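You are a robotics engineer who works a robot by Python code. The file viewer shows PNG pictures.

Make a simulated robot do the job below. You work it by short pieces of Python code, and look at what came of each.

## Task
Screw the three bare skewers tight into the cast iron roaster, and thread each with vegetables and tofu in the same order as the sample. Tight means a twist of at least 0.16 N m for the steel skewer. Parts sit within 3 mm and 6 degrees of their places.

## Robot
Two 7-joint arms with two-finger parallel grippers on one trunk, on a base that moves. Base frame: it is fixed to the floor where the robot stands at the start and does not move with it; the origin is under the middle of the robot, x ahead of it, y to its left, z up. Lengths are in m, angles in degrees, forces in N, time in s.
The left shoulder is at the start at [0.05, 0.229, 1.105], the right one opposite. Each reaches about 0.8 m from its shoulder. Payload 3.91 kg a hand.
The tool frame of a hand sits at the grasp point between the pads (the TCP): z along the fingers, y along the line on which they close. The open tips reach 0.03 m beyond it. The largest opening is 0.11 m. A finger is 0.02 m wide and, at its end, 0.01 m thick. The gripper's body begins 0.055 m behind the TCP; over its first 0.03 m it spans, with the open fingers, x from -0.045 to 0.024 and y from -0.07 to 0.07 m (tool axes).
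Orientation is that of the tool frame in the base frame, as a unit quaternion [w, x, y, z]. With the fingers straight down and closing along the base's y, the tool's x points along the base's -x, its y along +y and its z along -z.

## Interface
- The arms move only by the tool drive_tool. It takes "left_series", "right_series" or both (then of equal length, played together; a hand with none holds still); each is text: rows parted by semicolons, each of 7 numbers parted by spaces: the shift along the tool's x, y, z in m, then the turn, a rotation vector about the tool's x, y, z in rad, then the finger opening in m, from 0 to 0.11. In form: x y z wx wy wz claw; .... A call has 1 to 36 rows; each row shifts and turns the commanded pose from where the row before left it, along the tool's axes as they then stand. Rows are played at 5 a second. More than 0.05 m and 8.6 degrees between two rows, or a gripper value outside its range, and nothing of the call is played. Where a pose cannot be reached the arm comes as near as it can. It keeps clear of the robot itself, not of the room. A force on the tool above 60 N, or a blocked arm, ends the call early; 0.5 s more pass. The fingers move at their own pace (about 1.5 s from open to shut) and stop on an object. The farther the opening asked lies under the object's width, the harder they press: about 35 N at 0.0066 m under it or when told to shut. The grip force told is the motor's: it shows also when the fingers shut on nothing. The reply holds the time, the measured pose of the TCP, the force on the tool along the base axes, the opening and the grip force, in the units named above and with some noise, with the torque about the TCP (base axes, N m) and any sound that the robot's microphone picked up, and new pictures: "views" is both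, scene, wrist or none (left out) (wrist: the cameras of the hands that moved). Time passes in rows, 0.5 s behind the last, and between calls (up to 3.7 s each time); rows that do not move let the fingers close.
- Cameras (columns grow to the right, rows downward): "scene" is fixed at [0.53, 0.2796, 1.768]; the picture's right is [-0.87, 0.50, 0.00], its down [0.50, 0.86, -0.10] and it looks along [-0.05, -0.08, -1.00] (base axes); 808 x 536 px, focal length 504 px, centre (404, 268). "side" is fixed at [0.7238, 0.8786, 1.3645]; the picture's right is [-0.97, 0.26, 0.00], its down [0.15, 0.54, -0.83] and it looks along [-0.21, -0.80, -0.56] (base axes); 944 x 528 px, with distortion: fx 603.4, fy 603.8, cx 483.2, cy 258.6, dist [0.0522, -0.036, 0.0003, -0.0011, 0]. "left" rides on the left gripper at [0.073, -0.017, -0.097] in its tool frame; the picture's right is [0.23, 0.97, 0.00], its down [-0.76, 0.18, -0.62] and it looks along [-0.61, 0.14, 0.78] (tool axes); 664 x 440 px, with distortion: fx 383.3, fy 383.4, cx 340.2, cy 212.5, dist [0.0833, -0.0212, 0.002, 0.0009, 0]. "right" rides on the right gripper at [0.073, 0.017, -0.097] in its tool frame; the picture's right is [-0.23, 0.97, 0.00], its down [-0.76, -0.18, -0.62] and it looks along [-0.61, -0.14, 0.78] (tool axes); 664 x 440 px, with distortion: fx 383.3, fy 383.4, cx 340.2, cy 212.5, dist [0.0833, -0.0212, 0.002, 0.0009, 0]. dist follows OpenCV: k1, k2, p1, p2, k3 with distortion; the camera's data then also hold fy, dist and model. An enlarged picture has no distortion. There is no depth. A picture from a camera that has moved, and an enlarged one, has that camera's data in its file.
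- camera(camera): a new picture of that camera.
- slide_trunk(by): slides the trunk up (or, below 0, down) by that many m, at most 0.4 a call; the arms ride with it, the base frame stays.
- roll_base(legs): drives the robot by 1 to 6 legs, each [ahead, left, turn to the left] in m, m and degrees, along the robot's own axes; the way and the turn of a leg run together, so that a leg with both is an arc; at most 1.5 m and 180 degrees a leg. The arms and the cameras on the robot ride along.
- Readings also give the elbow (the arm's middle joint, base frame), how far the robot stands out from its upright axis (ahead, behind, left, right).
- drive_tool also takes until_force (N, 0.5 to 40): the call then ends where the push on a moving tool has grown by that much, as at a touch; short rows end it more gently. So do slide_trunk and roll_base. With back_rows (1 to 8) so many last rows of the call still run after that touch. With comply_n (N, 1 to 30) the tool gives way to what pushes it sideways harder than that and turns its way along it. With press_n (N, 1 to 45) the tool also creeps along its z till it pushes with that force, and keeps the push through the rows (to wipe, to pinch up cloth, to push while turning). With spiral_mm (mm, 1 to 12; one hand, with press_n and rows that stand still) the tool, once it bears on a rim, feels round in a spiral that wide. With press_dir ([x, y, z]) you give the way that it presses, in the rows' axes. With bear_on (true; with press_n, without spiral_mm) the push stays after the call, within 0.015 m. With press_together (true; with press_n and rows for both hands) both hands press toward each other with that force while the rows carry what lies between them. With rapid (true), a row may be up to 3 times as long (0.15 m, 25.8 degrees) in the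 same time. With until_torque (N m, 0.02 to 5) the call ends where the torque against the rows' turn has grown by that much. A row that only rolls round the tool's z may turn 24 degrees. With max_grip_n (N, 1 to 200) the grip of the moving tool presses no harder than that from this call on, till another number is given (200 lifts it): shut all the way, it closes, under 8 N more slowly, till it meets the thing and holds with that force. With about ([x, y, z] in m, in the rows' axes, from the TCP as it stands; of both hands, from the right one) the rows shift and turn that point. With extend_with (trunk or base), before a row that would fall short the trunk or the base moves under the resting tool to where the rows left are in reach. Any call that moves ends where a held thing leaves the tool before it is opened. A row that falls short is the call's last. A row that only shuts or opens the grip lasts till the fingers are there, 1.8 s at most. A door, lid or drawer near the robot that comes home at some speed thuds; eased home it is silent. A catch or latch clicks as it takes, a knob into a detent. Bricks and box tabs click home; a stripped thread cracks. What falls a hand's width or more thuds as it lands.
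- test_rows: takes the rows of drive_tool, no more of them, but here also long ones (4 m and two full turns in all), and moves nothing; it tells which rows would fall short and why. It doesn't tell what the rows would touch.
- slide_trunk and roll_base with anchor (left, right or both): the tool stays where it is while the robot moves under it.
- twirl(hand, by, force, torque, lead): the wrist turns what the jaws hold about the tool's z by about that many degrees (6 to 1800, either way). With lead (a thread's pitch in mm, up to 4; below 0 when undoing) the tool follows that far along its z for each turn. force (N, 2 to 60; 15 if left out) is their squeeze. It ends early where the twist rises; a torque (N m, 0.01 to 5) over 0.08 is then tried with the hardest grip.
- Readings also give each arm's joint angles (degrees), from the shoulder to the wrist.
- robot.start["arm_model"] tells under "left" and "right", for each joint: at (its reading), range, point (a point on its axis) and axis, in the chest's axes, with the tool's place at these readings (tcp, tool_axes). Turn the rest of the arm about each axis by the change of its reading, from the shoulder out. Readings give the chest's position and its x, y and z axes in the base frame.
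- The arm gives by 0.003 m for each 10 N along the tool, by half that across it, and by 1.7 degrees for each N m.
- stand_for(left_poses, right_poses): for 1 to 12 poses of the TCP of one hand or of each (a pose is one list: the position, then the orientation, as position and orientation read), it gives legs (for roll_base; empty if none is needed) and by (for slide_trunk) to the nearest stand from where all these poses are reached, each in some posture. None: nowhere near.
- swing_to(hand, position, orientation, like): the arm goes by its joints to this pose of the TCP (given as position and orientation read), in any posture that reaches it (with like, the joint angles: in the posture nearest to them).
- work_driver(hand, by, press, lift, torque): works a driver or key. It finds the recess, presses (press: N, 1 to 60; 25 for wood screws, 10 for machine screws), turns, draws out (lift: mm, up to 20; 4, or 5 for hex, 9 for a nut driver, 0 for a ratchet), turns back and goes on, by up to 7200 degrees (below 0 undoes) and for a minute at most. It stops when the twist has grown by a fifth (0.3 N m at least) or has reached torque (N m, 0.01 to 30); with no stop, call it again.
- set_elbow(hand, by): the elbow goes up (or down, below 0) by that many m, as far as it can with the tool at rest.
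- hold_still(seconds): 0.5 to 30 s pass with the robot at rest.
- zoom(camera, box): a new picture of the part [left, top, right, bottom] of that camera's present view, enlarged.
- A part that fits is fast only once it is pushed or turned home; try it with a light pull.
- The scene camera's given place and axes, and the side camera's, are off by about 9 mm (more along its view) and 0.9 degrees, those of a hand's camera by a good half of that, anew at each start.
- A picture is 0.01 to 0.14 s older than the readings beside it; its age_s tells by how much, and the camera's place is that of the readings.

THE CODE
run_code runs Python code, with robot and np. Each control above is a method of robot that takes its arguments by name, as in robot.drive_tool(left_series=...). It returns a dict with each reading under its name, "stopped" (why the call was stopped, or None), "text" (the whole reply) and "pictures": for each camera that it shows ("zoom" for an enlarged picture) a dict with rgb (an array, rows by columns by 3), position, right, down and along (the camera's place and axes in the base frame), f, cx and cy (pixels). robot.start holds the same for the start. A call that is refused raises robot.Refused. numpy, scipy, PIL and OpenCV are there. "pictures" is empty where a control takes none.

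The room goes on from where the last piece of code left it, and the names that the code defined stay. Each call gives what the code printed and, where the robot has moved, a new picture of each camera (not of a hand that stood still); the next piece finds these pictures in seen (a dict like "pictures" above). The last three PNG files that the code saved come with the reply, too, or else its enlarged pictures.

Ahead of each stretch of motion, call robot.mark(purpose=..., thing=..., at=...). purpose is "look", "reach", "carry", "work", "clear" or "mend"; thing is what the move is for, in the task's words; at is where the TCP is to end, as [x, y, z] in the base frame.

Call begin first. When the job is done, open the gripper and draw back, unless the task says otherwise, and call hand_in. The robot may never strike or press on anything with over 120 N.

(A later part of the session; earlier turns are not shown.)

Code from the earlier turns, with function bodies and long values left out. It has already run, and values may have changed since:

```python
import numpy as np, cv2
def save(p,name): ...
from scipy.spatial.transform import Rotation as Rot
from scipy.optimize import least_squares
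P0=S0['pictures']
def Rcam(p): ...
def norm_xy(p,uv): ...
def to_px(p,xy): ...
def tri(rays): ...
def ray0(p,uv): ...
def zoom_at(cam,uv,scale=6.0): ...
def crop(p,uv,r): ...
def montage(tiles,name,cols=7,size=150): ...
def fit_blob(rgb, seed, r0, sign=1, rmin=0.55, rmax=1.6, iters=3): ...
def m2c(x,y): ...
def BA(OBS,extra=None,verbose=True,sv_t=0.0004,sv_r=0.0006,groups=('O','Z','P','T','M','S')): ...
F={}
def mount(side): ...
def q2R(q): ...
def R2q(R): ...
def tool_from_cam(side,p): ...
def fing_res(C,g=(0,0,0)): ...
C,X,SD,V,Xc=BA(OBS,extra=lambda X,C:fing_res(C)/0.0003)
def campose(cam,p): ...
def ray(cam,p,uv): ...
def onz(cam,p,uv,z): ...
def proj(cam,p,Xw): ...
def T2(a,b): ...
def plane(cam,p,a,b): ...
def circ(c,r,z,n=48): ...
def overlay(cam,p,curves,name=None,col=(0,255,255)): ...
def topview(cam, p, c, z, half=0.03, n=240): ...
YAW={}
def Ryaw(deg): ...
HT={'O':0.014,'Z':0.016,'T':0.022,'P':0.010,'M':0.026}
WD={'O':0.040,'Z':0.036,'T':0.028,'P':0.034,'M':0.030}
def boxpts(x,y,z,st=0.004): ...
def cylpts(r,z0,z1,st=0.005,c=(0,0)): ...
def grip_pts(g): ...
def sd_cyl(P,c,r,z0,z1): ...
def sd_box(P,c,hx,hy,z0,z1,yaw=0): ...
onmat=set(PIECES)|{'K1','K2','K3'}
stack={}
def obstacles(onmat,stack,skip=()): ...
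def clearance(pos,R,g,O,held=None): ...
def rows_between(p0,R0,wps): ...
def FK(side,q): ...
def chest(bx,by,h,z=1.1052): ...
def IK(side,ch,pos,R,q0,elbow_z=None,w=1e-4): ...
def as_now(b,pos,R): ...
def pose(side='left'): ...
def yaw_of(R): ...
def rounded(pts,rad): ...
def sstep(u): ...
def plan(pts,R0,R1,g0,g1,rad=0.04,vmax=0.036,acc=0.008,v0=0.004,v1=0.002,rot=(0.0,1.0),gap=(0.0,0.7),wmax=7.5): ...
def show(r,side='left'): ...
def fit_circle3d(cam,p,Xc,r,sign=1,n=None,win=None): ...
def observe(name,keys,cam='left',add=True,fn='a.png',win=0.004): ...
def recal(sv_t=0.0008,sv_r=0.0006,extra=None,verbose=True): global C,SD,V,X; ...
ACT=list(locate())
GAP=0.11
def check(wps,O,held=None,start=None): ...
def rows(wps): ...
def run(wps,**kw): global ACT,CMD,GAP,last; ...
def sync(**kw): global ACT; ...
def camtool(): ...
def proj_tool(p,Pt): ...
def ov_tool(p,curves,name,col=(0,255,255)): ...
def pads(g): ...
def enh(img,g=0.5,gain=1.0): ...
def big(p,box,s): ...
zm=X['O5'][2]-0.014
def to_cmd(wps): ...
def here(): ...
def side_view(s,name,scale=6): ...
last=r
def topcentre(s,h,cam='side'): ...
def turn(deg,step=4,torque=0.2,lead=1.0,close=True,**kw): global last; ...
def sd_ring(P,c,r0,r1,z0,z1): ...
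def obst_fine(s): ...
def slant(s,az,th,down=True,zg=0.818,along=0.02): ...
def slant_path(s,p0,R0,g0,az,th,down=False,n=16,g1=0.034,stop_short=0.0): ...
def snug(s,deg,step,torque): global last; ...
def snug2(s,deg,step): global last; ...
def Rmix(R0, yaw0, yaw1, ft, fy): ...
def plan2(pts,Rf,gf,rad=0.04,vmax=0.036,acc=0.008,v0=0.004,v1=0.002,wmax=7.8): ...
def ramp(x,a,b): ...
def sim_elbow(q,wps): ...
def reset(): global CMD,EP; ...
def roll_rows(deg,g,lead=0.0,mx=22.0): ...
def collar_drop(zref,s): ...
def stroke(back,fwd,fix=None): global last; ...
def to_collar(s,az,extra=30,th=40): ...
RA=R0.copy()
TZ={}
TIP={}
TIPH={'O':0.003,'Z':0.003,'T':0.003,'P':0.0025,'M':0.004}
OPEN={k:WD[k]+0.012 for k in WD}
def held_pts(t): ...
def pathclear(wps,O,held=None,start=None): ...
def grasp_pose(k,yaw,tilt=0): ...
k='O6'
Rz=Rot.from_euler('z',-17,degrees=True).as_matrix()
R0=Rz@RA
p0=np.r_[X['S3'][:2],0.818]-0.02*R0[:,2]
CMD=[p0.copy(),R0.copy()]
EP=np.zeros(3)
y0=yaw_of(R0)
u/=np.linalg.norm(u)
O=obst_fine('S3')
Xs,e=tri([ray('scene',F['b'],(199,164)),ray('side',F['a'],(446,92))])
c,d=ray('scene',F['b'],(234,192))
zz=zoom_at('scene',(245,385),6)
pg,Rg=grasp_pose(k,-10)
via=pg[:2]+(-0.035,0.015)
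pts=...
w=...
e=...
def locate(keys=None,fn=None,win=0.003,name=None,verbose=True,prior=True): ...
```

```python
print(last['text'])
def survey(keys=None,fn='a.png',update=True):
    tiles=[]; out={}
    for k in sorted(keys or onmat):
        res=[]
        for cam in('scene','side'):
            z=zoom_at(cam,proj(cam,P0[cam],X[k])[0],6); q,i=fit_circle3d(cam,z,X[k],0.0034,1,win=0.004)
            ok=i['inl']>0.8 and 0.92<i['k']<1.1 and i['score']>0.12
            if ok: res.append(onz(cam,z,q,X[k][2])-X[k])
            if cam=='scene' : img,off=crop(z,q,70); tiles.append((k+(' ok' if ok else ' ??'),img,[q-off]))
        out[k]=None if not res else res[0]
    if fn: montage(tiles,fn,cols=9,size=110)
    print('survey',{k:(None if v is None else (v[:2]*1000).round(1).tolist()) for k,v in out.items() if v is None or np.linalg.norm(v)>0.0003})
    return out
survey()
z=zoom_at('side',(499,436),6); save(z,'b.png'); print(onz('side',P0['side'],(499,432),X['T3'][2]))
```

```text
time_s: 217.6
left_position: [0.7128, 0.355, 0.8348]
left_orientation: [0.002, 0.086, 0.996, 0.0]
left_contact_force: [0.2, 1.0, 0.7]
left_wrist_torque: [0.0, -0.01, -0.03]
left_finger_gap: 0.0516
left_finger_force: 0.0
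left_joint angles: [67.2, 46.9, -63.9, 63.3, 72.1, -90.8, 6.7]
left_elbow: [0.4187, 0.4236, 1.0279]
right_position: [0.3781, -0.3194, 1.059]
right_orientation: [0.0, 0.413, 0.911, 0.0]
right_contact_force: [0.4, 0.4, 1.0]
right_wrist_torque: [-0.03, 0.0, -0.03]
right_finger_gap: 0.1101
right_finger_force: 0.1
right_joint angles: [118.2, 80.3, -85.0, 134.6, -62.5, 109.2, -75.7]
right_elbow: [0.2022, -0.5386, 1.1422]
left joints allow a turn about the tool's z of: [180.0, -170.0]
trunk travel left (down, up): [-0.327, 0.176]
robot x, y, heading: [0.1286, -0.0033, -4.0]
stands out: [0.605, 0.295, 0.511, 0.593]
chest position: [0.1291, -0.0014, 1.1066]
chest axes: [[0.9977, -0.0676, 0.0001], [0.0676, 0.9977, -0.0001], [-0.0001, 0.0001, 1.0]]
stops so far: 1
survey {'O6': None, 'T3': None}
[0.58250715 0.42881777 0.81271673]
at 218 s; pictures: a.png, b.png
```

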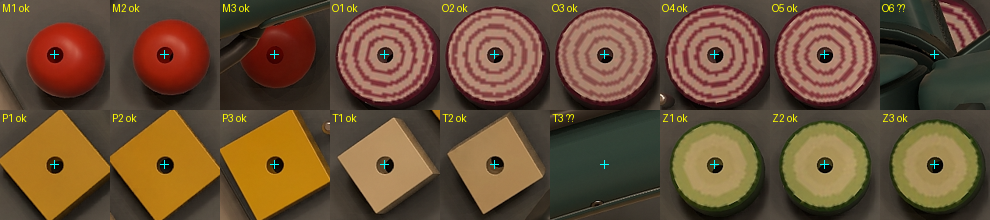

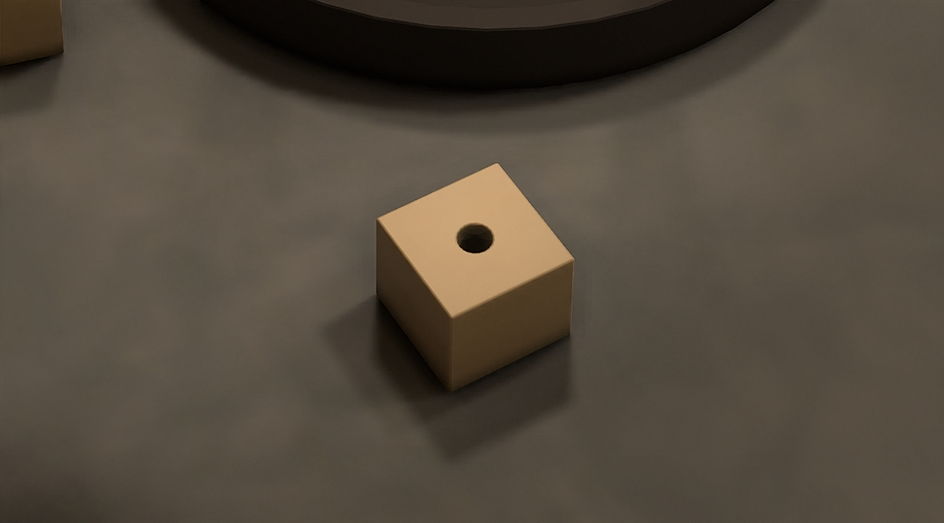

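```python
def refit(k,guess,cam='side'):
    X[k]=np.r_[guess[:2],X[k][2]]; z=zoom_at(cam,proj(cam,P0[cam],X[k])[0],6); q,i=fit_circle3d(cam,z,X[k],0.0034,1,win=0.005); X[k]=onz(cam,z,q,X[k][2]); print(k,X[k],i); return z
z=refit('T3',[0.5825,0.4288]); cs=np.array([onz('side',z,uv,X['T3'][2]) for uv in [(498,162),(575,259),(453,319),(376,218)]])
zz=zoom_at('side',(499,436),6); cs=np.array([onz('side',zz,uv,X['T3'][2]) for uv in [(498,162),(575,259),(453,319),(376,218)]]); e=np.roll(cs,-1,0)-cs
print(np.linalg.norm(e,axis=1),(np.degrees(np.arctan2(e[:,1],e[:,0]))+45)%90-45); YAW['T3']=float(np.mean((np.degrees(np.arctan2(e[:,1],e[:,0]))+45)%90-45))
CH=chest(0.1291,-0.0014,-3.88,1.1066)
def armclear(q):
    p,R,pts=FK('left',q); pts=pts@CH[1].T+CH[0]; sh,el,wr=pts[1],pts[3],pts[5]; best=1
    for T in list(TIP.values())+[X['KS']]:
        for a,b,ra,rb in((sh,el,0.055,0.062),(el,wr,0.062,0.038)):
            t=np.linspace(0,1,30); P=a+np.outer(t,b-a); d=np.hypot(np.hypot(P[:,0]-T[0],P[:,1]-T[1]),np.maximum(P[:,2]-T[2],0))-(ra+(rb-ra)*t); best=min(best,d.min())
    return best
def line(a,b,n=6): return [(a[0]+(b[0]-a[0])*t,a[1]@Rot.from_rotvec(t*Rot.from_matrix(a[1].T@b[1]).as_rotvec()).as_matrix(),0) for t in np.arange(1,n+1)/n]
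for ez in (None,1.13):
    q=np.array(last['left_joint angles']); cur=(ACT[0],ACT[1])
    if ez: q,_,_=IK('left',CH,*cur,q,elbow_z=ez)
    print(q.round(0))
    for k_,s_ in [('O6','S3'),('O4','S2'),('O1','S1'),('Z3','S2'),('Z2','S3'),('T1','S2'),('T2','S3'),('P3','S1'),('M2','S2')]:
        g=(np.r_[X[k_][:2],0.824],Ryaw(0)); gh=(np.r_[X[k_][:2],1.0]-[0.03,0,0],Ryaw(0)); sh=(np.r_[X[s_][:2],1.0],Ryaw(0))
        ws=(line(cur,gh)+line(gh,g)) if k_!='O6' else line(cur,g,1); o=sim_elbow(q,ws); q=o[-1][0]; print('  ',k_,q.round(0),o[-1][1].round(3),round(min(armclear(a) for a,b in o),3))
        o=sim_elbow(q,line(g,gh)+line(gh,sh)); q=o[-1][0]; cur=sh
```

```text
T3 [0.58192238 0.42872172 0.81271673] {'k': np.float64(1.0493772484852575), 'inl': np.float64(1.0), 'score': np.float32(0.30000004)}
[0.02777102 0.02755622 0.02812092 0.02783297] [15.20377929 15.90722881 15.77189014 15.18278218]
[ 67.  47. -64.  63.  72. -91.   7.]
   O6 [ 66.  46. -63.  62.  72. -90.  16.] [0.419 0.421 1.022] 0.041
   O4 [ 71.  19. -75.  70.  70. -92.  52.] [0.484 0.287 1.013] 0.002
   O1 [ 73.   4. -78.  58.  70. -90.  56.] [0.493 0.207 1.021] 0.021
   Z3 [ 65.  36. -74.  98.  71. -93.  63.] [0.445 0.375 1.003] 0.004
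   Z2 [ 63.  43. -81. 126.  69. -94.  85.] [0.424 0.404 1.   ] 0.038
   T1 [ 67.  39. -73.  86.  72. -91.  48.] [0.442 0.387 1.015] 0.008
   T2 [ 65.  55. -69.  82.  76. -88.  29.] [0.388 0.455 1.031] 0.041
   P3 [ 74.  20. -76.  54.  73. -88.  37.] [0.488 0.292 1.03 ] 0.019
   M2 [ 71.  30. -77.  80.  73. -90.  52.] [0.467 0.346 1.02 ] 0.013
[  95.   47. -116.   63.  103.  -71.    8.]
   O6 [  93.   46. -116.   62.  104.  -70.   17.] [0.436 0.42  1.111] 0.085
   O4 [  93.   17. -114.   70.  101.  -70.   53.] [0.5   0.278 1.115] 0.086
   O1 [  91.    2. -113.   58.  103.  -71.   57.] [0.504 0.198 1.105] 0.099
   Z3 [  97.   34. -117.   98.   93.  -67.   66.] [0.471 0.362 1.131] 0.07
   Z2 [ 100.   37. -121.  126.   82.  -65.   93.] [0.461 0.379 1.143] 0.08
   T1 [  95.   37. -114.   86.   96.  -69.   50.] [0.463 0.38  1.12 ] 0.057
   T2 [  95.   54. -116.   82.   96.  -70.   30.] [0.406 0.451 1.117] 0.059
   P3 [  89.   19. -110.   54.  101.  -73.   37.] [0.498 0.288 1.096] 0.058
   M2 [  93.   29. -112.   80.   96.  -70.   54.] [0.483 0.338 1.113] 0.075
at 218 s; pictures: 732_zoom.png, 733_zoom.png
```

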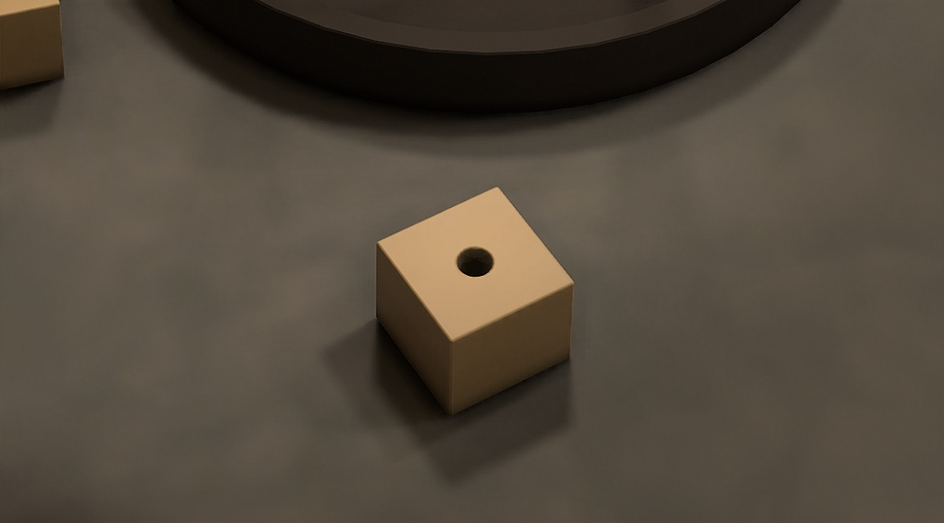

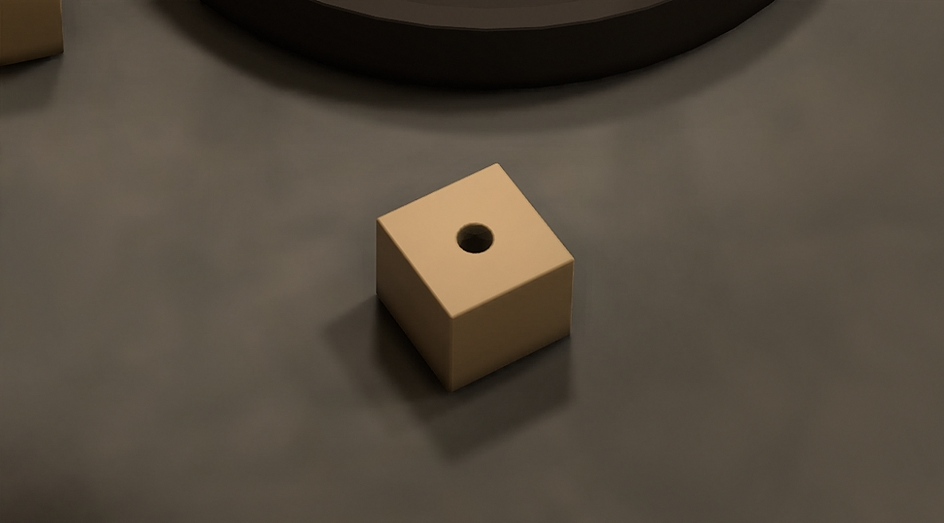

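```python
last=robot.set_elbow(hand='left',by=0.085); show(last); sync(keys=['O6','M3','T2'])
reset(); k='O6'; pg,Rg=grasp_pose(k,-10)
w=plan([ACT[0],pg],ACT[1],Rg,GAP,0.048,vmax=0.008,gap=(0,1)); w.append((pg,Rg,0.0))
run(w,max_grip_n=8); onmat.discard(k); sync(keys=['M3','T2'])
def hole_in_tool(t,fn=None,zt=None):
    zt=0.03+TIPH[t]-HT[t] if zt is None else zt
    p=robot.camera(camera='left')['pictures']['left']; uv=proj_tool(p,[0,0,zt])[0]; z=zoom_at('left',uv,4.0)
    c,Rc=campose('left',z); tc,Rmc=camtool(); Rt=Rc@Rmc.T; pt=c-Rt@tc
    q,i=fit_circle3d('left',z,pt+Rt@[0,0,zt],0.0034,1,n=-Rt[:,2],win=0.003)
    d=Rmc@np.r_[norm_xy(z,q)[0],1]; h=tc+d*(zt-tc[2])/d[2]
    if fn: ov_tool(z,[circ(h,0.0034,zt),circ(h,WD[t]/2,zt)],fn)
    print('hole in tool',(h*1000).round(2),{a:round(float(b),3) for a,b in i.items()}); return h,i
h,i=hole_in_tool('O','a.png'); print('expected z',(X[k]-ACT[0])@ACT[1])
```

```text
t 219.3 stop None pos [0.713, 0.3548, 0.8349] F [-0.2, 0.7, 0.6] T [0.02, 0.0, 0.03] gap 0.0516 gripF 0.1 q [93.6, 47.2, -113.8, 63.2, 102.1, -72.2, 7.6] elb [0.4351, 0.4235, 1.1144] chest [0.1295, -0.003, 1.1072]
locate n=2 [0.7135 0.355  0.8362] yaw -9.85 zaxis [0.24 0.04] corr [-0.22 -0.14 -0.7 ] [ 0.03  0.02 -0.05] rms 0.03
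  off plan mm [0.12 0.21 0.28] deg [-0.05  0.01  0.04]  act-cmd [ 0.68 -0.85  0.28]
t 221.0 stop None pos [0.7124, 0.3552, 0.8241] F [0.4, 0.0, 0.1] T [0.01, 0.0, 0.02] gap 0.0397 gripF 9.7 q [92.0, 46.8, -113.5, 62.4, 101.8, -71.3, 7.2] elb [0.4328, 0.417, 1.1041] chest [0.1295, -0.0029, 1.1072]
locate n=2 [0.7128 0.3558 0.8243] yaw -9.97 zaxis [0.13 0.09] corr [ 1.16 -0.35  0.1 ] [-0.02 -0.01  0.04] rms 0.02
  off plan mm [-0.02 -0.09  0.34] deg [ 0.09 -0.13  0.03]  act-cmd [-0.02 -0.09  0.34]
hole in tool [ 0.19 -0.09 19.  ] {'k': 0.99, 'inl': 1.0, 'score': 0.29}
expected z [3.77369560e-05 5.68080192e-05 1.93558517e-02]
at 221 s; pictures: scene, left, side, a.png
```

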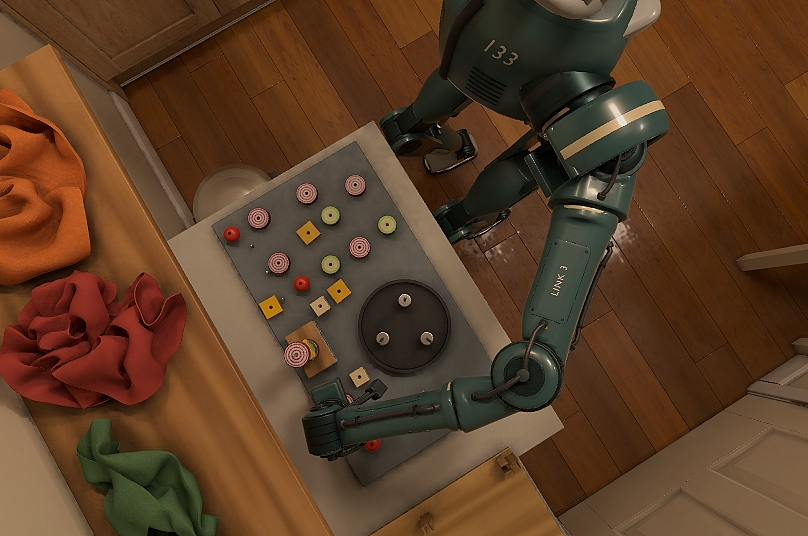

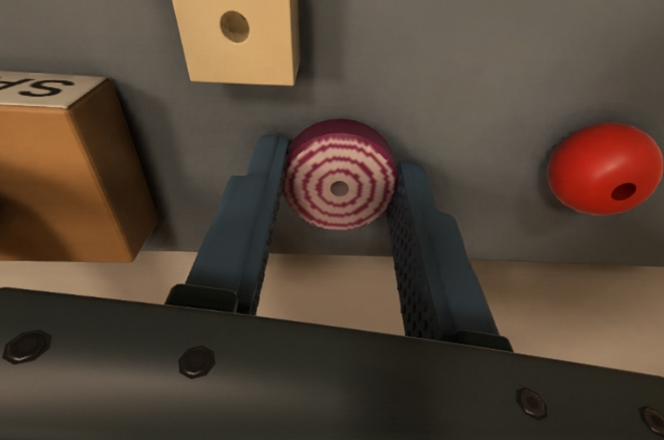

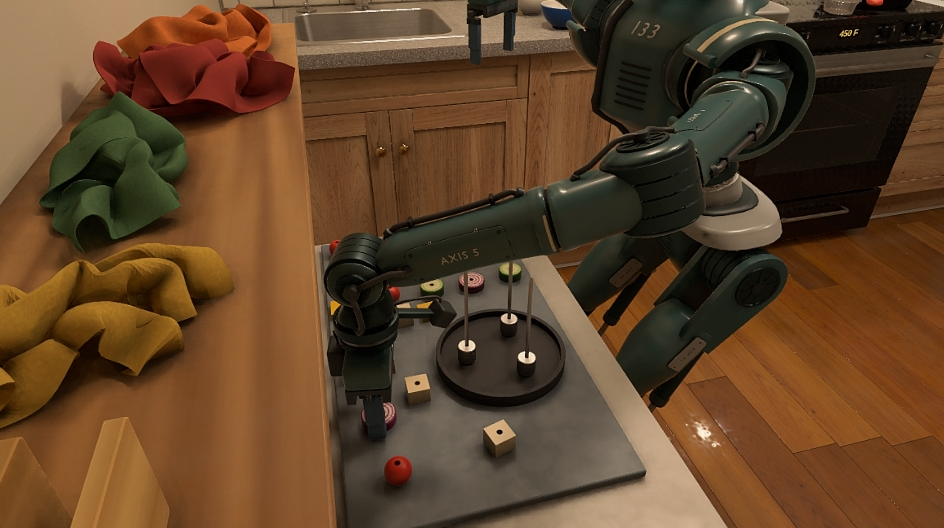

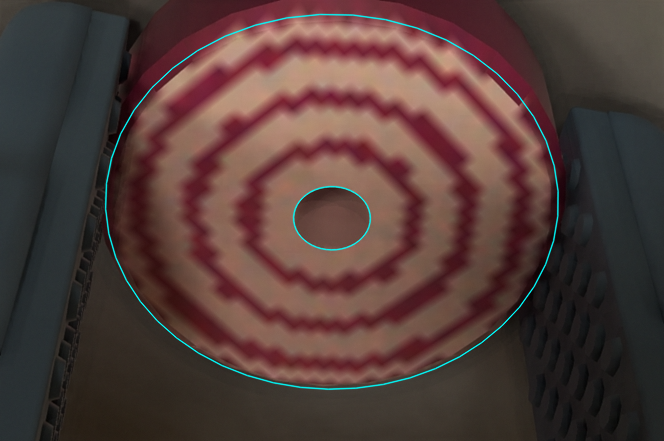

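```python
import itertools
def plen(pts): return sum(np.linalg.norm(np.array(b)-a) for a,b in zip(pts[:-1],pts[1:]))
def okpath(w,O,held,start,need=0.013,needlow=0.008):
    ends={}
    for p,R,g in (start,w[-1]):
        for d,k in clearance(p,R,g,O,held): ends[k]=min(ends.get(k,1),d)
    pc=pathclear(w,O,held,start); tall=lambda k:k[0] in'Ss' and k[:2]!='Sx'
    marg=min(d-min(need if tall(k) else needlow,ends[k]-0.0012) for d,k in pc)
    return marg,pc
def low_legs(pg,toward,zhi):
    """candidate via lists from the grasp pose up to travel height"""
    out=[]; shelf=pg[0]>0.678
    offs=[np.zeros(2)] if not shelf else [np.array([0.676-pg[0],dy]) for dy in (0,0.015,-0.015,0.03,-0.03,-0.05)]
    for off in offs:
        for lift in ((0.024,0.028) if shelf else (0.04,0.07,0.11)):
            a=[pg,pg+[0,0,lift]]; rad=[0.014 if shelf else (0.022 if lift<0.05 else 0.045)]
            b=pg[:2]+off
            if shelf: a=a+[np.r_[b,pg[2]+lift+0.012]]; rad=rad+[0.03]
            d=toward-b; L=np.linalg.norm(d)
            for f in (0.7,0.55,0.4,0.25,0.1,0.0):
                if f*L>L-0.05: continue
                for dy in ((0,) if not shelf else (0,0.03,-0.03)):
                    out.append((a+[np.r_[b+d*f+[0,dy],zhi]],rad+[0.06]))
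    return out
def plan_carry(k,s,yaw1,h,p0,R0,R1=None,vmax=0.038,extra=None):
    t=k[0]; R1=Ryaw(yaw1) if R1 is None else R1; held=held_pts(t) if extra is None else extra[0]; O=obstacles(onmat,stack,skip=(k,))
    bottom=np.array([h[0],h[1],0.03+TIPH[t]]) if extra is None else extra[1]
    ph=TIP[s]+[0,0,0.005]-R1@bottom; zhi=ph[2]+0.02; wv=Rot.from_matrix(R0.T@R1).as_rotvec(); g=WD[t]; best=None
    cands=sorted(low_legs(p0,ph[:2],zhi),key=lambda c:plen(c[0]+[ph+[0,0,0.02]]))
    for pts,rad in cands:
        for r0 in (0.03,0.15):
            w=plan2(pts+[np.r_[ph[:2],zhi],ph],lambda x,L:R0@Rot.from_rotvec(wv*ramp(x,r0,L-0.02)).as_matrix(),lambda x,L:g,rad=rad+[(0.035,0.016)],vmax=vmax,acc=0.007)
            m,pc=okpath(w,O,held,(p0,R0,g))
            if best is None or m>best[0]: best=(m,pc,w)
            if m>=0 or np.linalg.norm(wv)<0.1: break
        if m>=0: break
    m,pc,w=best; print('carry',k,'->',s,'rows',len(w),'margin %.4f'%m,pc[:5]); return [(p,R,0.0) for p,R,_ in w],m
def arm_ok(w):
    o=sim_elbow(last['left_joint angles'],w[::2]+[w[-1]]); a=min(armclear(q) for q,e in o); tr=robot.test_rows(left_series=rows(w))['text']
    print('  arm clearance %.3f'%a,'elbow end',o[-1][1].round(2),tr); return a>0.02 and 'every row' in tr
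s='S3'; p0,R0=here(); w,m=plan_carry(k,s,-10,h,p0,R0); print(np.array([x[0] for x in w]).round(3))
if m>=0 and arm_ok(w):
    robot.mark(purpose='carry',thing='onion slice onto the near left skewer',at=[float(TIP[s][0]),float(TIP[s][1]),0.903])
    run(w); sync(fn=None); h,i=hole_in_tool('O','a.png'); print('tip in tool',((TIP[s]-ACT[0])@ACT[1]*1000).round(2))
    z=zoom_at('side',proj('side',P0['side'],TIP[s])[0],6); overlay('side',z,[circ(h,0.02,0.033)@ACT[1].T+ACT[0]],'b.png')
```

```text
Traceback (most recent call last):
  File "code71", line 42, in <module>
    s='S3'; p0,R0=here(); w,m=plan_carry(k,s,-10,h,p0,R0); print(np.array([x[0] for x in w]).round(3))
                              ~~~~~~~~~~^^^^^^^^^^^^^^^^^
  File "code71", line 33, in plan_carry
    w=plan2(pts+[np.r_[ph[:2],zhi],ph],lambda x,L:R0@Rot.from_rotvec(wv*ramp(x,r0,L-0.02)).as_matrix(),lambda x,L:g,rad=rad+[(0.035,0.016)],vmax=vmax,acc=0.007)
  File "code44", line 7, in plan2
    P,s_=rounded(pts,rad); L=s_[-1]; ss=np.linspace(0,L,300); PP=np.c_[[np.interp(ss,s_,P[:,i]) for i in range(3)]].T
         ~~~~~~~^^^^^^^^^
  File "code20", line 7, in rounded
    rad=rad if np.ndim(rad) else [rad]*(len(pts)-2)
               ~~~~~~~^^^^^
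ValueError: setting an array element with a sequence. The requested array has an inhomogeneous shape after 1 dimensions. The detected shape was (4,) + inhomogeneous part.
at 221 s; pictures: none, as the robot has not moved
```

```python
def rounded(pts,rad):
    pts=[np.array(p,float) for p in pts]; out=[pts[0]]
    rad=rad if isinstance(rad,list) else [rad]*(len(pts)-2)
    for i in range(1,len(pts)-1):
        a,b,c=pts[i-1],pts[i],pts[i+1]; la,lc=np.linalg.norm(b-a),np.linalg.norm(c-b)
        r=rad[i-1]; ra,rc=(r,r) if np.isscalar(r) else r
        ra=min(ra,la*(1 if i==1 else .5)); rc=min(rc,lc*(1 if i==len(pts)-2 else .5))
        A=b+(a-b)/la*ra; B=b+(c-b)/lc*rc
        for t in np.linspace(0,1,12): out.append((1-t)**2*A+2*t*(1-t)*b+t*t*B)
    out.append(pts[-1]); out=np.array(out)
    s=np.r_[0,np.cumsum(np.linalg.norm(np.diff(out,axis=0),axis=1))]; k=np.r_[True,np.diff(s)>1e-7]
    return out[k],s[k]
import time; t0=time.time()
s='S3'; p0,R0=here(); w,m=plan_carry(k,s,-10,h,p0,R0); print(time.time()-t0,np.array([x[0] for x in w]).round(3))
if m>=0 and arm_ok(w):
    robot.mark(purpose='carry',thing='onion slice onto the near left skewer',at=[float(TIP[s][0]),float(TIP[s][1]),0.903])
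    run(w); sync(fn=None); h,i=hole_in_tool('O','a.png'); print('tip in tool',((TIP[s]-ACT[0])@ACT[1]*1000).round(2))
    z=zoom_at('side',proj('side',P0['side'],TIP[s])[0],6); overlay('side',z,[circ(h,0.02,0.033)@ACT[1].T+ACT[0]],'b.png')
```

```text
carry O6 -> S3 rows 13 margin 0.0012 [(0.0041, 'S3'), (0.0094, 'T2'), (0.0144, 'shelf'), (0.0218, 'sample'), (0.0234, 'S2')]
0.22063302993774414 [[0.713 0.356 0.831]
 [0.71  0.356 0.845]
 [0.693 0.356 0.854]
 [0.671 0.355 0.871]
 [0.653 0.352 0.899]
 [0.634 0.349 0.932]
 [0.616 0.346 0.964]
 [0.593 0.343 0.993]
 [0.566 0.339 1.009]
 [0.541 0.335 1.011]
 [0.523 0.332 1.006]
 [0.517 0.331 0.996]
 [0.517 0.331 0.991]]
  arm clearance 0.088 elbow end [0.29 0.52 1.14] every row is in reach
t 223.9 stop None pos [0.5165, 0.3296, 0.9921] F [1.1, 0.3, 0.0] T [0.01, -0.02, 0.01] gap 0.0397 gripF 9.7 q [121.2, 78.8, -109.2, 118.1, 100.5, -97.4, 32.9] elb [0.2855, 0.5174, 1.1392] chest [0.1291, -0.0023, 1.1046]
locate n=8 [0.5169 0.3305 0.9929] yaw -9.97 zaxis [0.08 0.16] corr [-1.07 -0.33  0.81] [0.09 0.02 0.02] rms 0.03
  off plan mm [ 0.29 -0.39  1.85] deg [ 0.16 -0.08  0.03]  act-cmd [ 0.29 -0.39  1.85]
hole in tool [ 0.18 -0.08 19.  ] {'k': 0.988, 'inl': 1.0, 'score': 0.3}
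tip in tool [ 0.58  0.13 39.85]
at 224 s; pictures: scene, left, side, a.png, b.png
```

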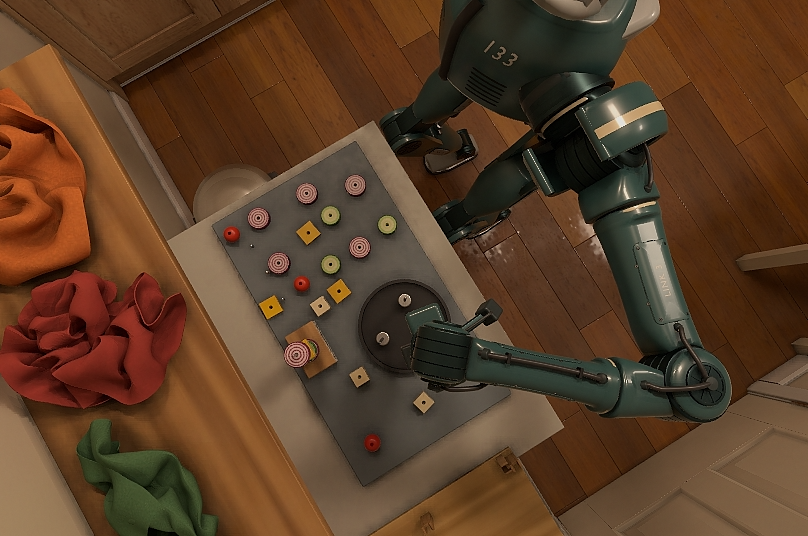

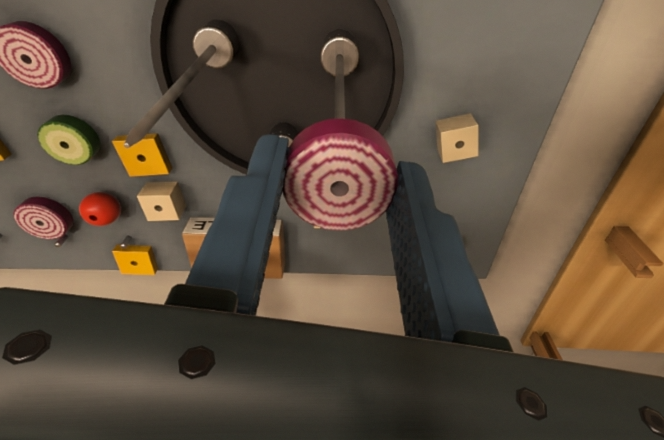

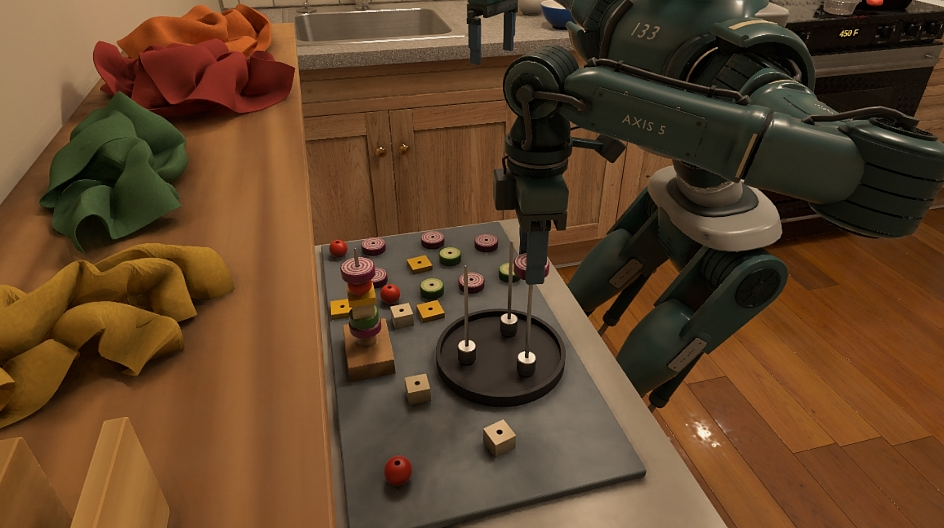

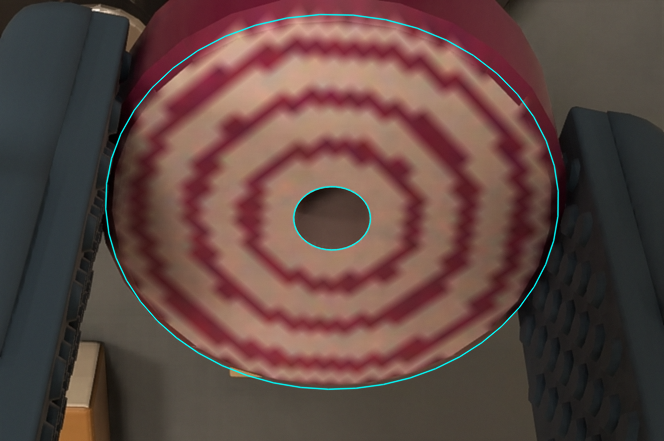

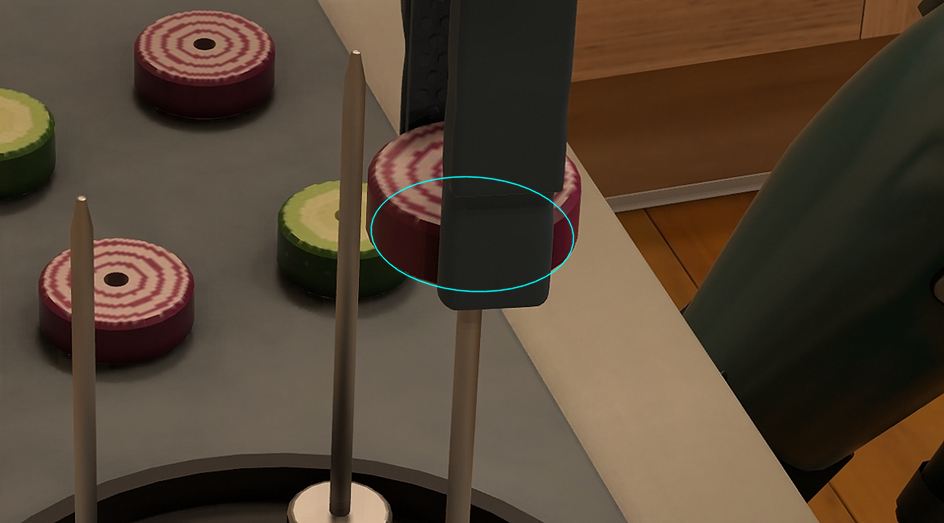

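```python
def thread_rows(s,h,zend,R1,gain=0.7):
    global EP
    e=ACT[0]-CMD[0]; EP=np.r_[EP[:2]+gain*(e[:2]-EP[:2]),EP[2]+0.3*(e[2]-EP[2])]
    p0,R0=here(); xy=(TIP[s]-R1@np.r_[h[:2],0])[:2]
    dz=[0.002,0.005,0.009,0.014,0.021]; L=p0[2]-zend
    rest=L-dz[-1]; n=max(2,int(np.ceil(rest/0.013))); dz+=list(dz[-1]+rest*np.sin(np.linspace(0,1,n+2)[1:]*np.pi/2)**1.15)
    return [(np.r_[xy,p0[2]-d],R1,0.0) for d in dz]
w=thread_rows(s,h,0.904,Ryaw(-10)); print(np.array([x[0] for x in w]).round(4))
run(w,until_force=4); sync(); save(zoom_at('side',(525,300),5),'a.png')
```

```text
[[0.5166 0.3309 0.9896]
 [0.5166 0.3309 0.9866]
 [0.5166 0.3309 0.9826]
 [0.5166 0.3309 0.9776]
 [0.5166 0.3309 0.9706]
 [0.5166 0.3309 0.9588]
 [0.5166 0.3309 0.9451]
 [0.5166 0.3309 0.9319]
 [0.5166 0.3309 0.9204]
 [0.5166 0.3309 0.9115]
 [0.5166 0.3309 0.9059]
 [0.5166 0.3309 0.904 ]]
t 228.1 stop None pos [0.5152, 0.3306, 0.9033] F [0.4, -0.4, -0.3] T [-0.04, -0.02, 0.0] gap 0.0397 gripF 9.1 q [110.2, 80.0, -115.1, 120.2, 90.3, -83.9, 33.3] elb [0.2842, 0.5196, 1.1272] chest [0.1291, -0.0023, 1.109]
locate n=3 [0.5163 0.3302 0.9041] yaw -9.99 zaxis [0.16 0.14] corr [-0.53  0.41  0.65] [ 0.01 -0.   -0.  ] rms 0.03
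  off plan mm [-0.23 -0.7   0.08] deg [ 0.14 -0.16  0.01]  act-cmd [-0.02 -0.98  0.63]
at 228 s; pictures: scene, left, side, a.png
```

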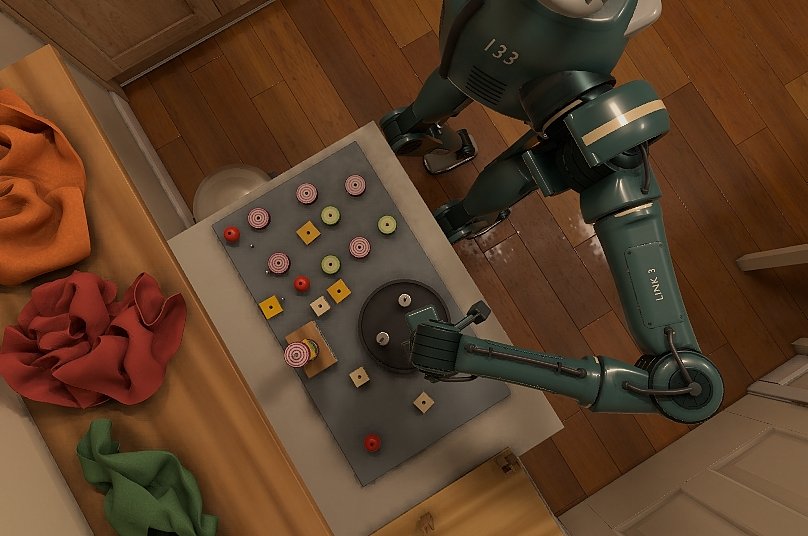

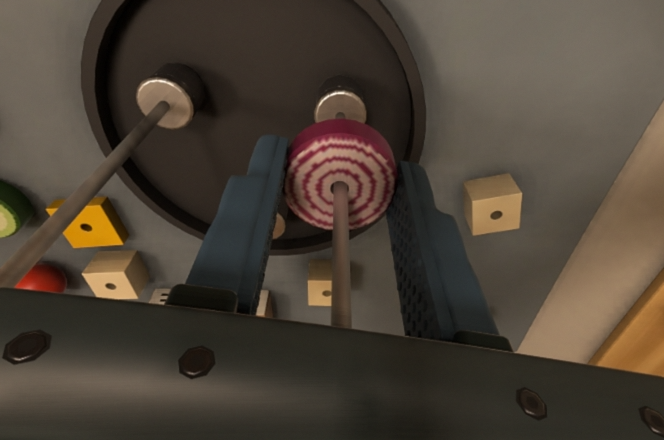

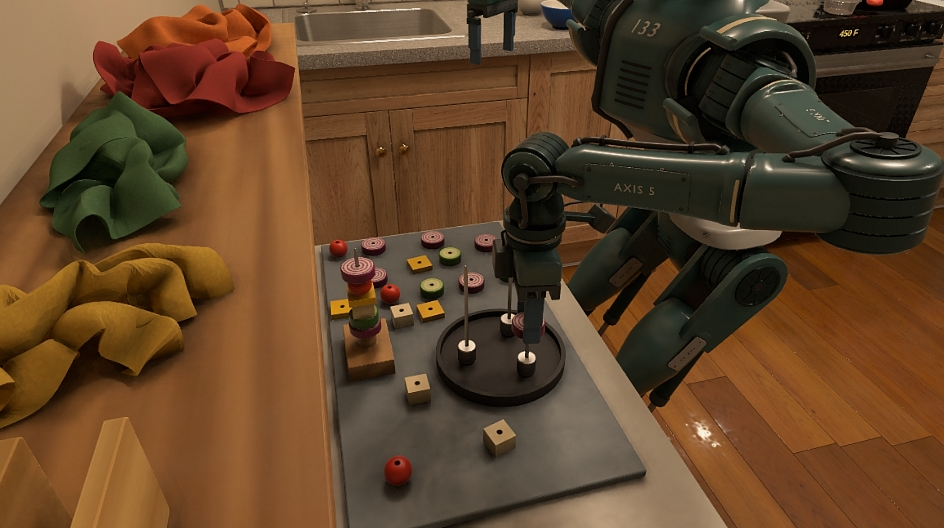

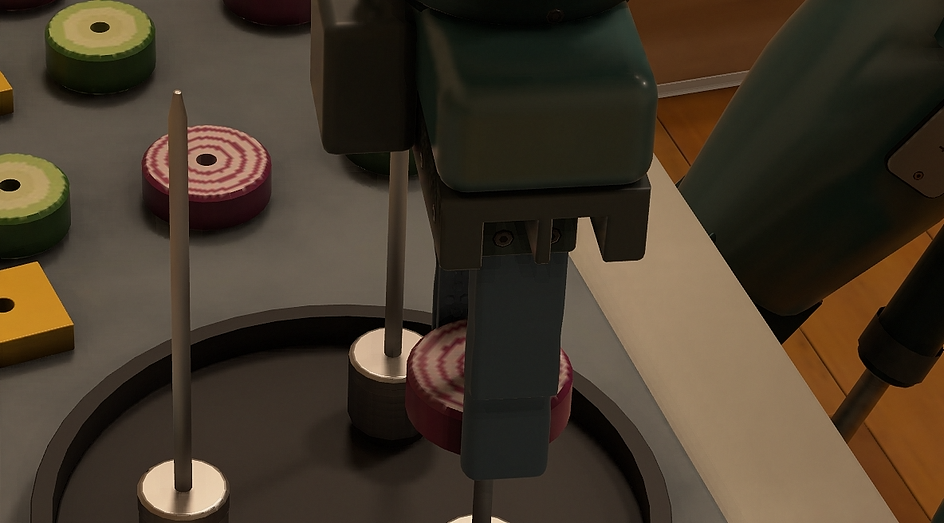

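```python
p0,R0=here(); run([(p0,R0,0.052)]); print([l for l in last['text'].split('\n') if not l.startswith(('left','right'))])
stack[s].append(k)
z=zoom_at('side',(525,345),6); overlay('side',z,[circ(X[s],0.02,0.824),circ(X[s],0.02,0.838)],'a.png')
```

```text
t 228.7 stop None pos [0.5152, 0.3305, 0.9032] F [0.7, 1.1, -0.2] T [-0.01, -0.04, 0.05] gap 0.0515 gripF 0.0 q [110.2, 80.0, -115.1, 120.2, 90.3, -83.9, 33.3] elb [0.2842, 0.5196, 1.1272] chest [0.1291, -0.0023, 1.109]
['time_s: 228.7', 'trunk travel left (down, up): [-0.327, 0.176]', 'robot x, y, heading: [0.1286, -0.0033, -4.0]', 'stands out: [0.411, 0.295, 0.596, 0.594]', 'chest position: [0.1291, -0.0023, 1.109]', 'chest axes: [[0.9977, -0.0677, 0.0], [0.0677, 0.9977, 0.0], [0.0, 0.0, 1.0]]', 'stops so far: 1']
at 229 s; pictures: scene, left, side, a.png
```

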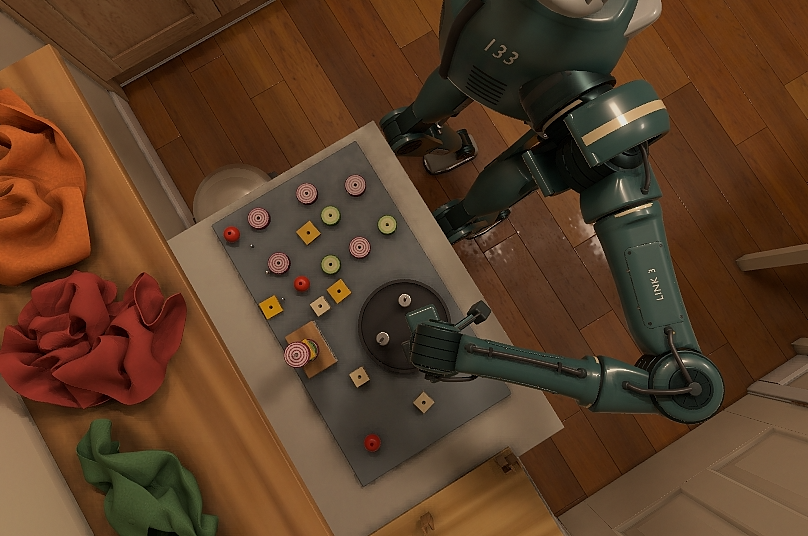

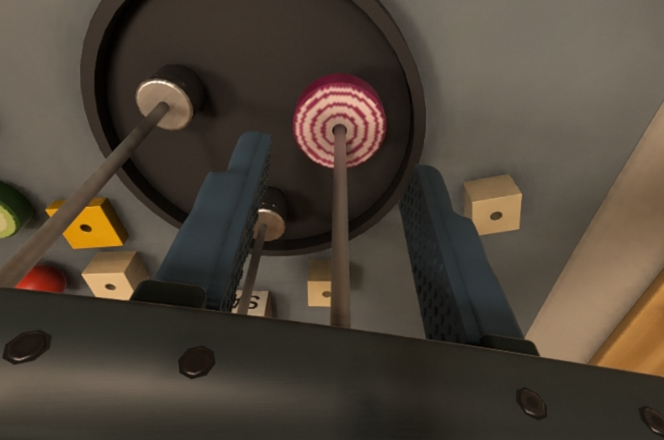

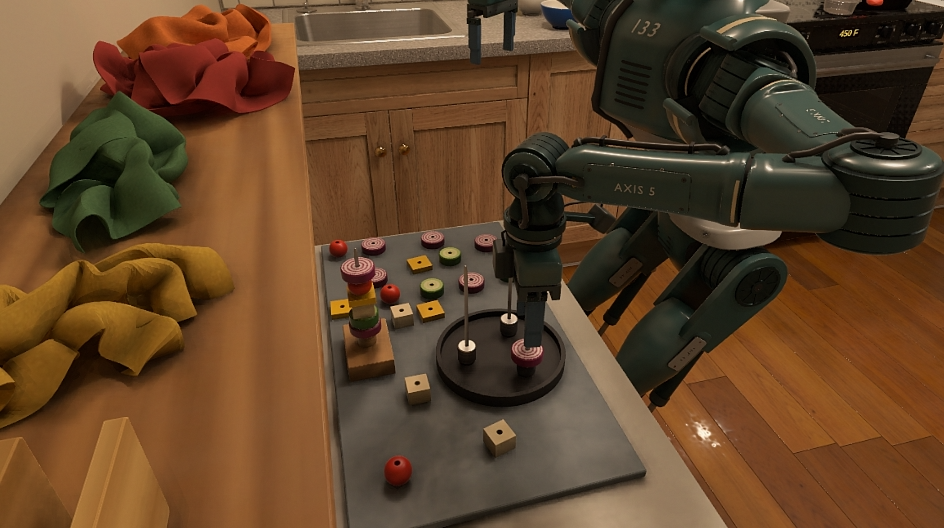

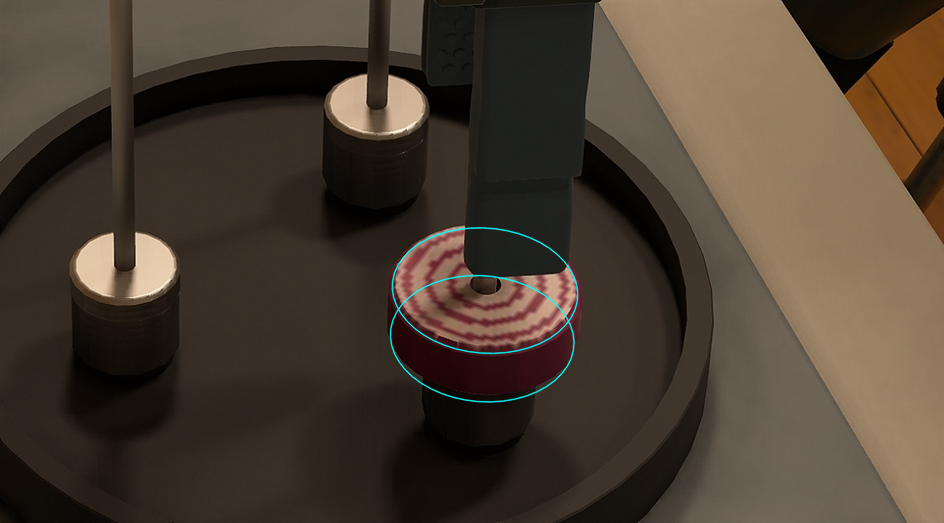

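```python
ZC=0.825
def plan_reach(k,yaw,p0,R0,g0,pg=None,Rg=None,vmax=0.04):
    t=k[0]
    if pg is None: pg,Rg=grasp_pose(k,yaw)
    O=obstacles(onmat,stack,skip=(k,)); O[k]=(sd_cyl,(X[k],WD[t]/2-0.001,zm,zm+HT[t])); wv=Rot.from_matrix(R0.T@Rg).as_rotvec(); best=None
    for zhi in (1.003,1.012,1.022):
        cands=sorted(low_legs(pg,p0[:2],zhi),key=lambda c:plen(c[0]+[np.r_[p0[:2],zhi]]))
        for pts,rad in cands:
            for r1 in (0.05,0.14):
                w=plan2([p0,np.r_[p0[:2],zhi]]+pts[::-1],lambda x,L:R0@Rot.from_rotvec(wv*ramp(x,0.01,L-r1)).as_matrix(),lambda x,L:g0+(OPEN[t]-g0)*ramp(x,0.08,L-0.06),rad=[(0.03,0.03)]+rad[::-1],vmax=vmax,acc=0.007)
                m,pc=okpath(w,O,None,(p0,R0,g0))
                if best is None or m>best[0]: best=(m,pc,w)
                if m>=0 or np.linalg.norm(wv)<0.1: break
            if m>=0: break
        if m>=0: break
    m,pc,w=best; print('reach',k,'rows',len(w),'margin %.4f'%m,pc[:5]); return w,m
NAME={'O':'onion slice','Z':'zucchini slice','T':'tofu cube','P':'pepper square','M':'tomato'}; SN={'S1':'near right skewer','S2':'far skewer','S3':'near left skewer'}
class Halt(Exception): pass
def recheck():
    sv=survey(fn=None); bad=[k for k,v in sv.items() if v is None or np.linalg.norm(v)>0.0008]
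    hidden=[k for k in bad if sv[k] is None]
    if hidden:
        seen_={o['k'] for o in observe('tmp',hidden,add=False,fn=None,win=0.003)}; hidden=[k for k in hidden if k not in seen_]
    moved=[k for k in bad if sv[k] is not None]
    print('  hidden',hidden,'moved',moved); return hidden,moved
def pick(k,yaw,force=False,**kw):
    global H,EP
    hidden,moved=recheck()
    if (k in hidden or moved) and not force: raise Halt('check '+k)
    p0,R0=here(); w,m=plan_reach(k,yaw,p0,R0,GAP,**kw)
    if m<-0.0005 or not arm_ok(w): raise Halt('path')
    robot.mark(purpose='reach',thing=NAME[k[0]],at=[float(v) for v in w[-1][0]])
    run(w+[(w[-1][0],w[-1][1],0.0)],max_grip_n=8); onmat.discard(k); sync()
    if last['stopped'] or abs(last['left_finger_gap']-WD[k[0]])>0.003: raise Halt('grasp')
    zt=float(np.clip(((X[k]-ACT[0])@ACT[1])[2],0.03+TIPH[k[0]]-HT[k[0]]-0.002,0.03+TIPH[k[0]]-HT[k[0]]+0.002))
    H,i=hole_in_tool(k[0],zt=zt)
    if i['inl']<0.7 or np.linalg.norm(H[:2])>0.003: raise Halt('hole')
def carry(k,s,yaw):
    global H
    p0,R0=here(); w,m=plan_carry(k,s,yaw,H,p0,R0)
    if m<-0.0005 or not arm_ok(w): raise Halt('path')
    robot.mark(purpose='carry',thing=NAME[k[0]]+' onto the '+SN[s],at=[float(TIP[s][0]),float(TIP[s][1]),float(zend(k,s))])
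    run(w); sync(); h,i=hole_in_tool(k[0],zt=H[2]); tt=(TIP[s]-ACT[0])@ACT[1]; print('  tip - hole',((tt-h)[:2]*1000).round(2))
    if last['stopped'] or i['inl']<0.7 or np.linalg.norm(h-H)>0.0008 or np.linalg.norm((tt-h)[:2])>0.0025: raise Halt('hover')
    H=h
def zend(k,s): return max(0.904,ZC+sum(HT[q[0]] for q in stack[s])+0.001+HT[k[0]]+H[2])
def thread(k,s,yaw,guard=4):
    w=thread_rows(s,H,zend(k,s),Ryaw(yaw)); w.append((w[-1][0],w[-1][1],OPEN[k[0]]))
    run(w,**({'until_force':guard} if guard else {}))
    if last['stopped']: raise Halt('thread')
    stack[s].append(k); sync()
def look_stack(fn='a.png'):
    z=zoom_at('side',(497,310),4.2); cur=[]
    for s in stack:
        if stack[s]: top=ZC+sum(HT[q[0]] for q in stack[s]); cur.append(circ(X[s],0.0034,top))
    overlay('side',z,cur,fn)
def cycle(k,s,yp,yt=None,**kw):
    yt=yp if yt is None else yt
    pick(k,yp,**kw); carry(k,s,yt); thread(k,s,yt)
cycle('O4','S2',-22); look_stack()
```

```text
survey {}
  hidden [] moved []
reach O4 rows 18 margin 0.0012 [(0.007, 'O4'), (0.0099, 'M2'), (0.0123, 'S3'), (0.0146, 'S1'), (0.0169, 'pin1')]
  arm clearance 0.076 elbow end [0.5  0.28 1.1 ] every row is in reach
t 234.0 stop None pos [0.6835, 0.0622, 0.823] F [0.2, -0.3, -0.3] T [0.0, -0.03, 0.0] gap 0.0404 gripF 9.3 q [90.7, 18.2, -110.0, 69.4, 98.2, -72.0, 31.5] elb [0.5014, 0.2819, 1.1045] chest [0.1298, -0.0016, 1.1071]
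locate n=2 [0.6837 0.0631 0.8229] yaw -22.07 zaxis [-0.35 -0.04] corr [ 0.68 -1.26 -0.46] [-0.03 -0.01  0.03] rms 0.01
  off plan mm [-0.77 -0.08 -1.03] deg [-0.04  0.35 -0.07]  act-cmd [-0.57 -0.35 -0.48]
hole in tool [-0.82 -0.06 17.97] {'k': 0.989, 'inl': 1.0, 'score': 0.251}
carry O4 -> S2 rows 14 margin 0.0012 [(0.0042, 'S2'), (0.0064, 'pin1'), (0.0107, 'M2'), (0.0244, 'shelf'), (0.0296, 'samplerod')]
  arm clearance 0.082 elbow end [0.36 0.48 1.17] every row is in reach
t 237.1 stop None pos [0.5847, 0.2892, 0.9901] F [0.1, 0.1, -0.7] T [-0.02, 0.02, 0.03] gap 0.0404 gripF 9.5 q [116.2, 63.4, -109.3, 104.8, 102.4, -91.6, 21.3] elb [0.3559, 0.483, 1.1656] chest [0.1291, -0.0032, 1.1069]
locate n=9 [0.5847 0.2902 0.9915] yaw -22.06 zaxis [-0.32 -0.06] corr [ 0.11 -0.73  1.71] [ 0.05  0.07 -0.1 ] rms 0.02
  off plan mm [-0.79  0.83  0.37] deg [-0.06  0.32 -0.06]  act-cmd [-0.58  0.55  0.93]
hole in tool [-0.83 -0.06 17.97] {'k': 0.986, 'inl': 1.0, 'score': 0.3}
  tip - hole [-1.21 -0.35]
t 241.6 stop None pos [0.5857, 0.288, 0.9021] F [0.2, -0.9, 0.6] T [0.02, -0.01, 0.04] gap 0.0526 gripF 0.1 q [106.7, 63.6, -113.6, 106.2, 95.1, -80.0, 22.4] elb [0.3627, 0.4821, 1.1447] chest [0.1292, -0.0017, 1.1073]
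locate n=4 [0.5858 0.2886 0.9029] yaw -22.06 zaxis [-0.27 -0.06] corr [ 0.18 -0.6   0.01] [ 0.03 -0.01 -0.  ] rms 0.02
  off plan mm [ 0.37 -0.83 -1.13] deg [-0.06  0.27 -0.06]  act-cmd [ 0.02 -0.52 -0.46]
at 242 s; pictures: scene, left, side, a.png
```

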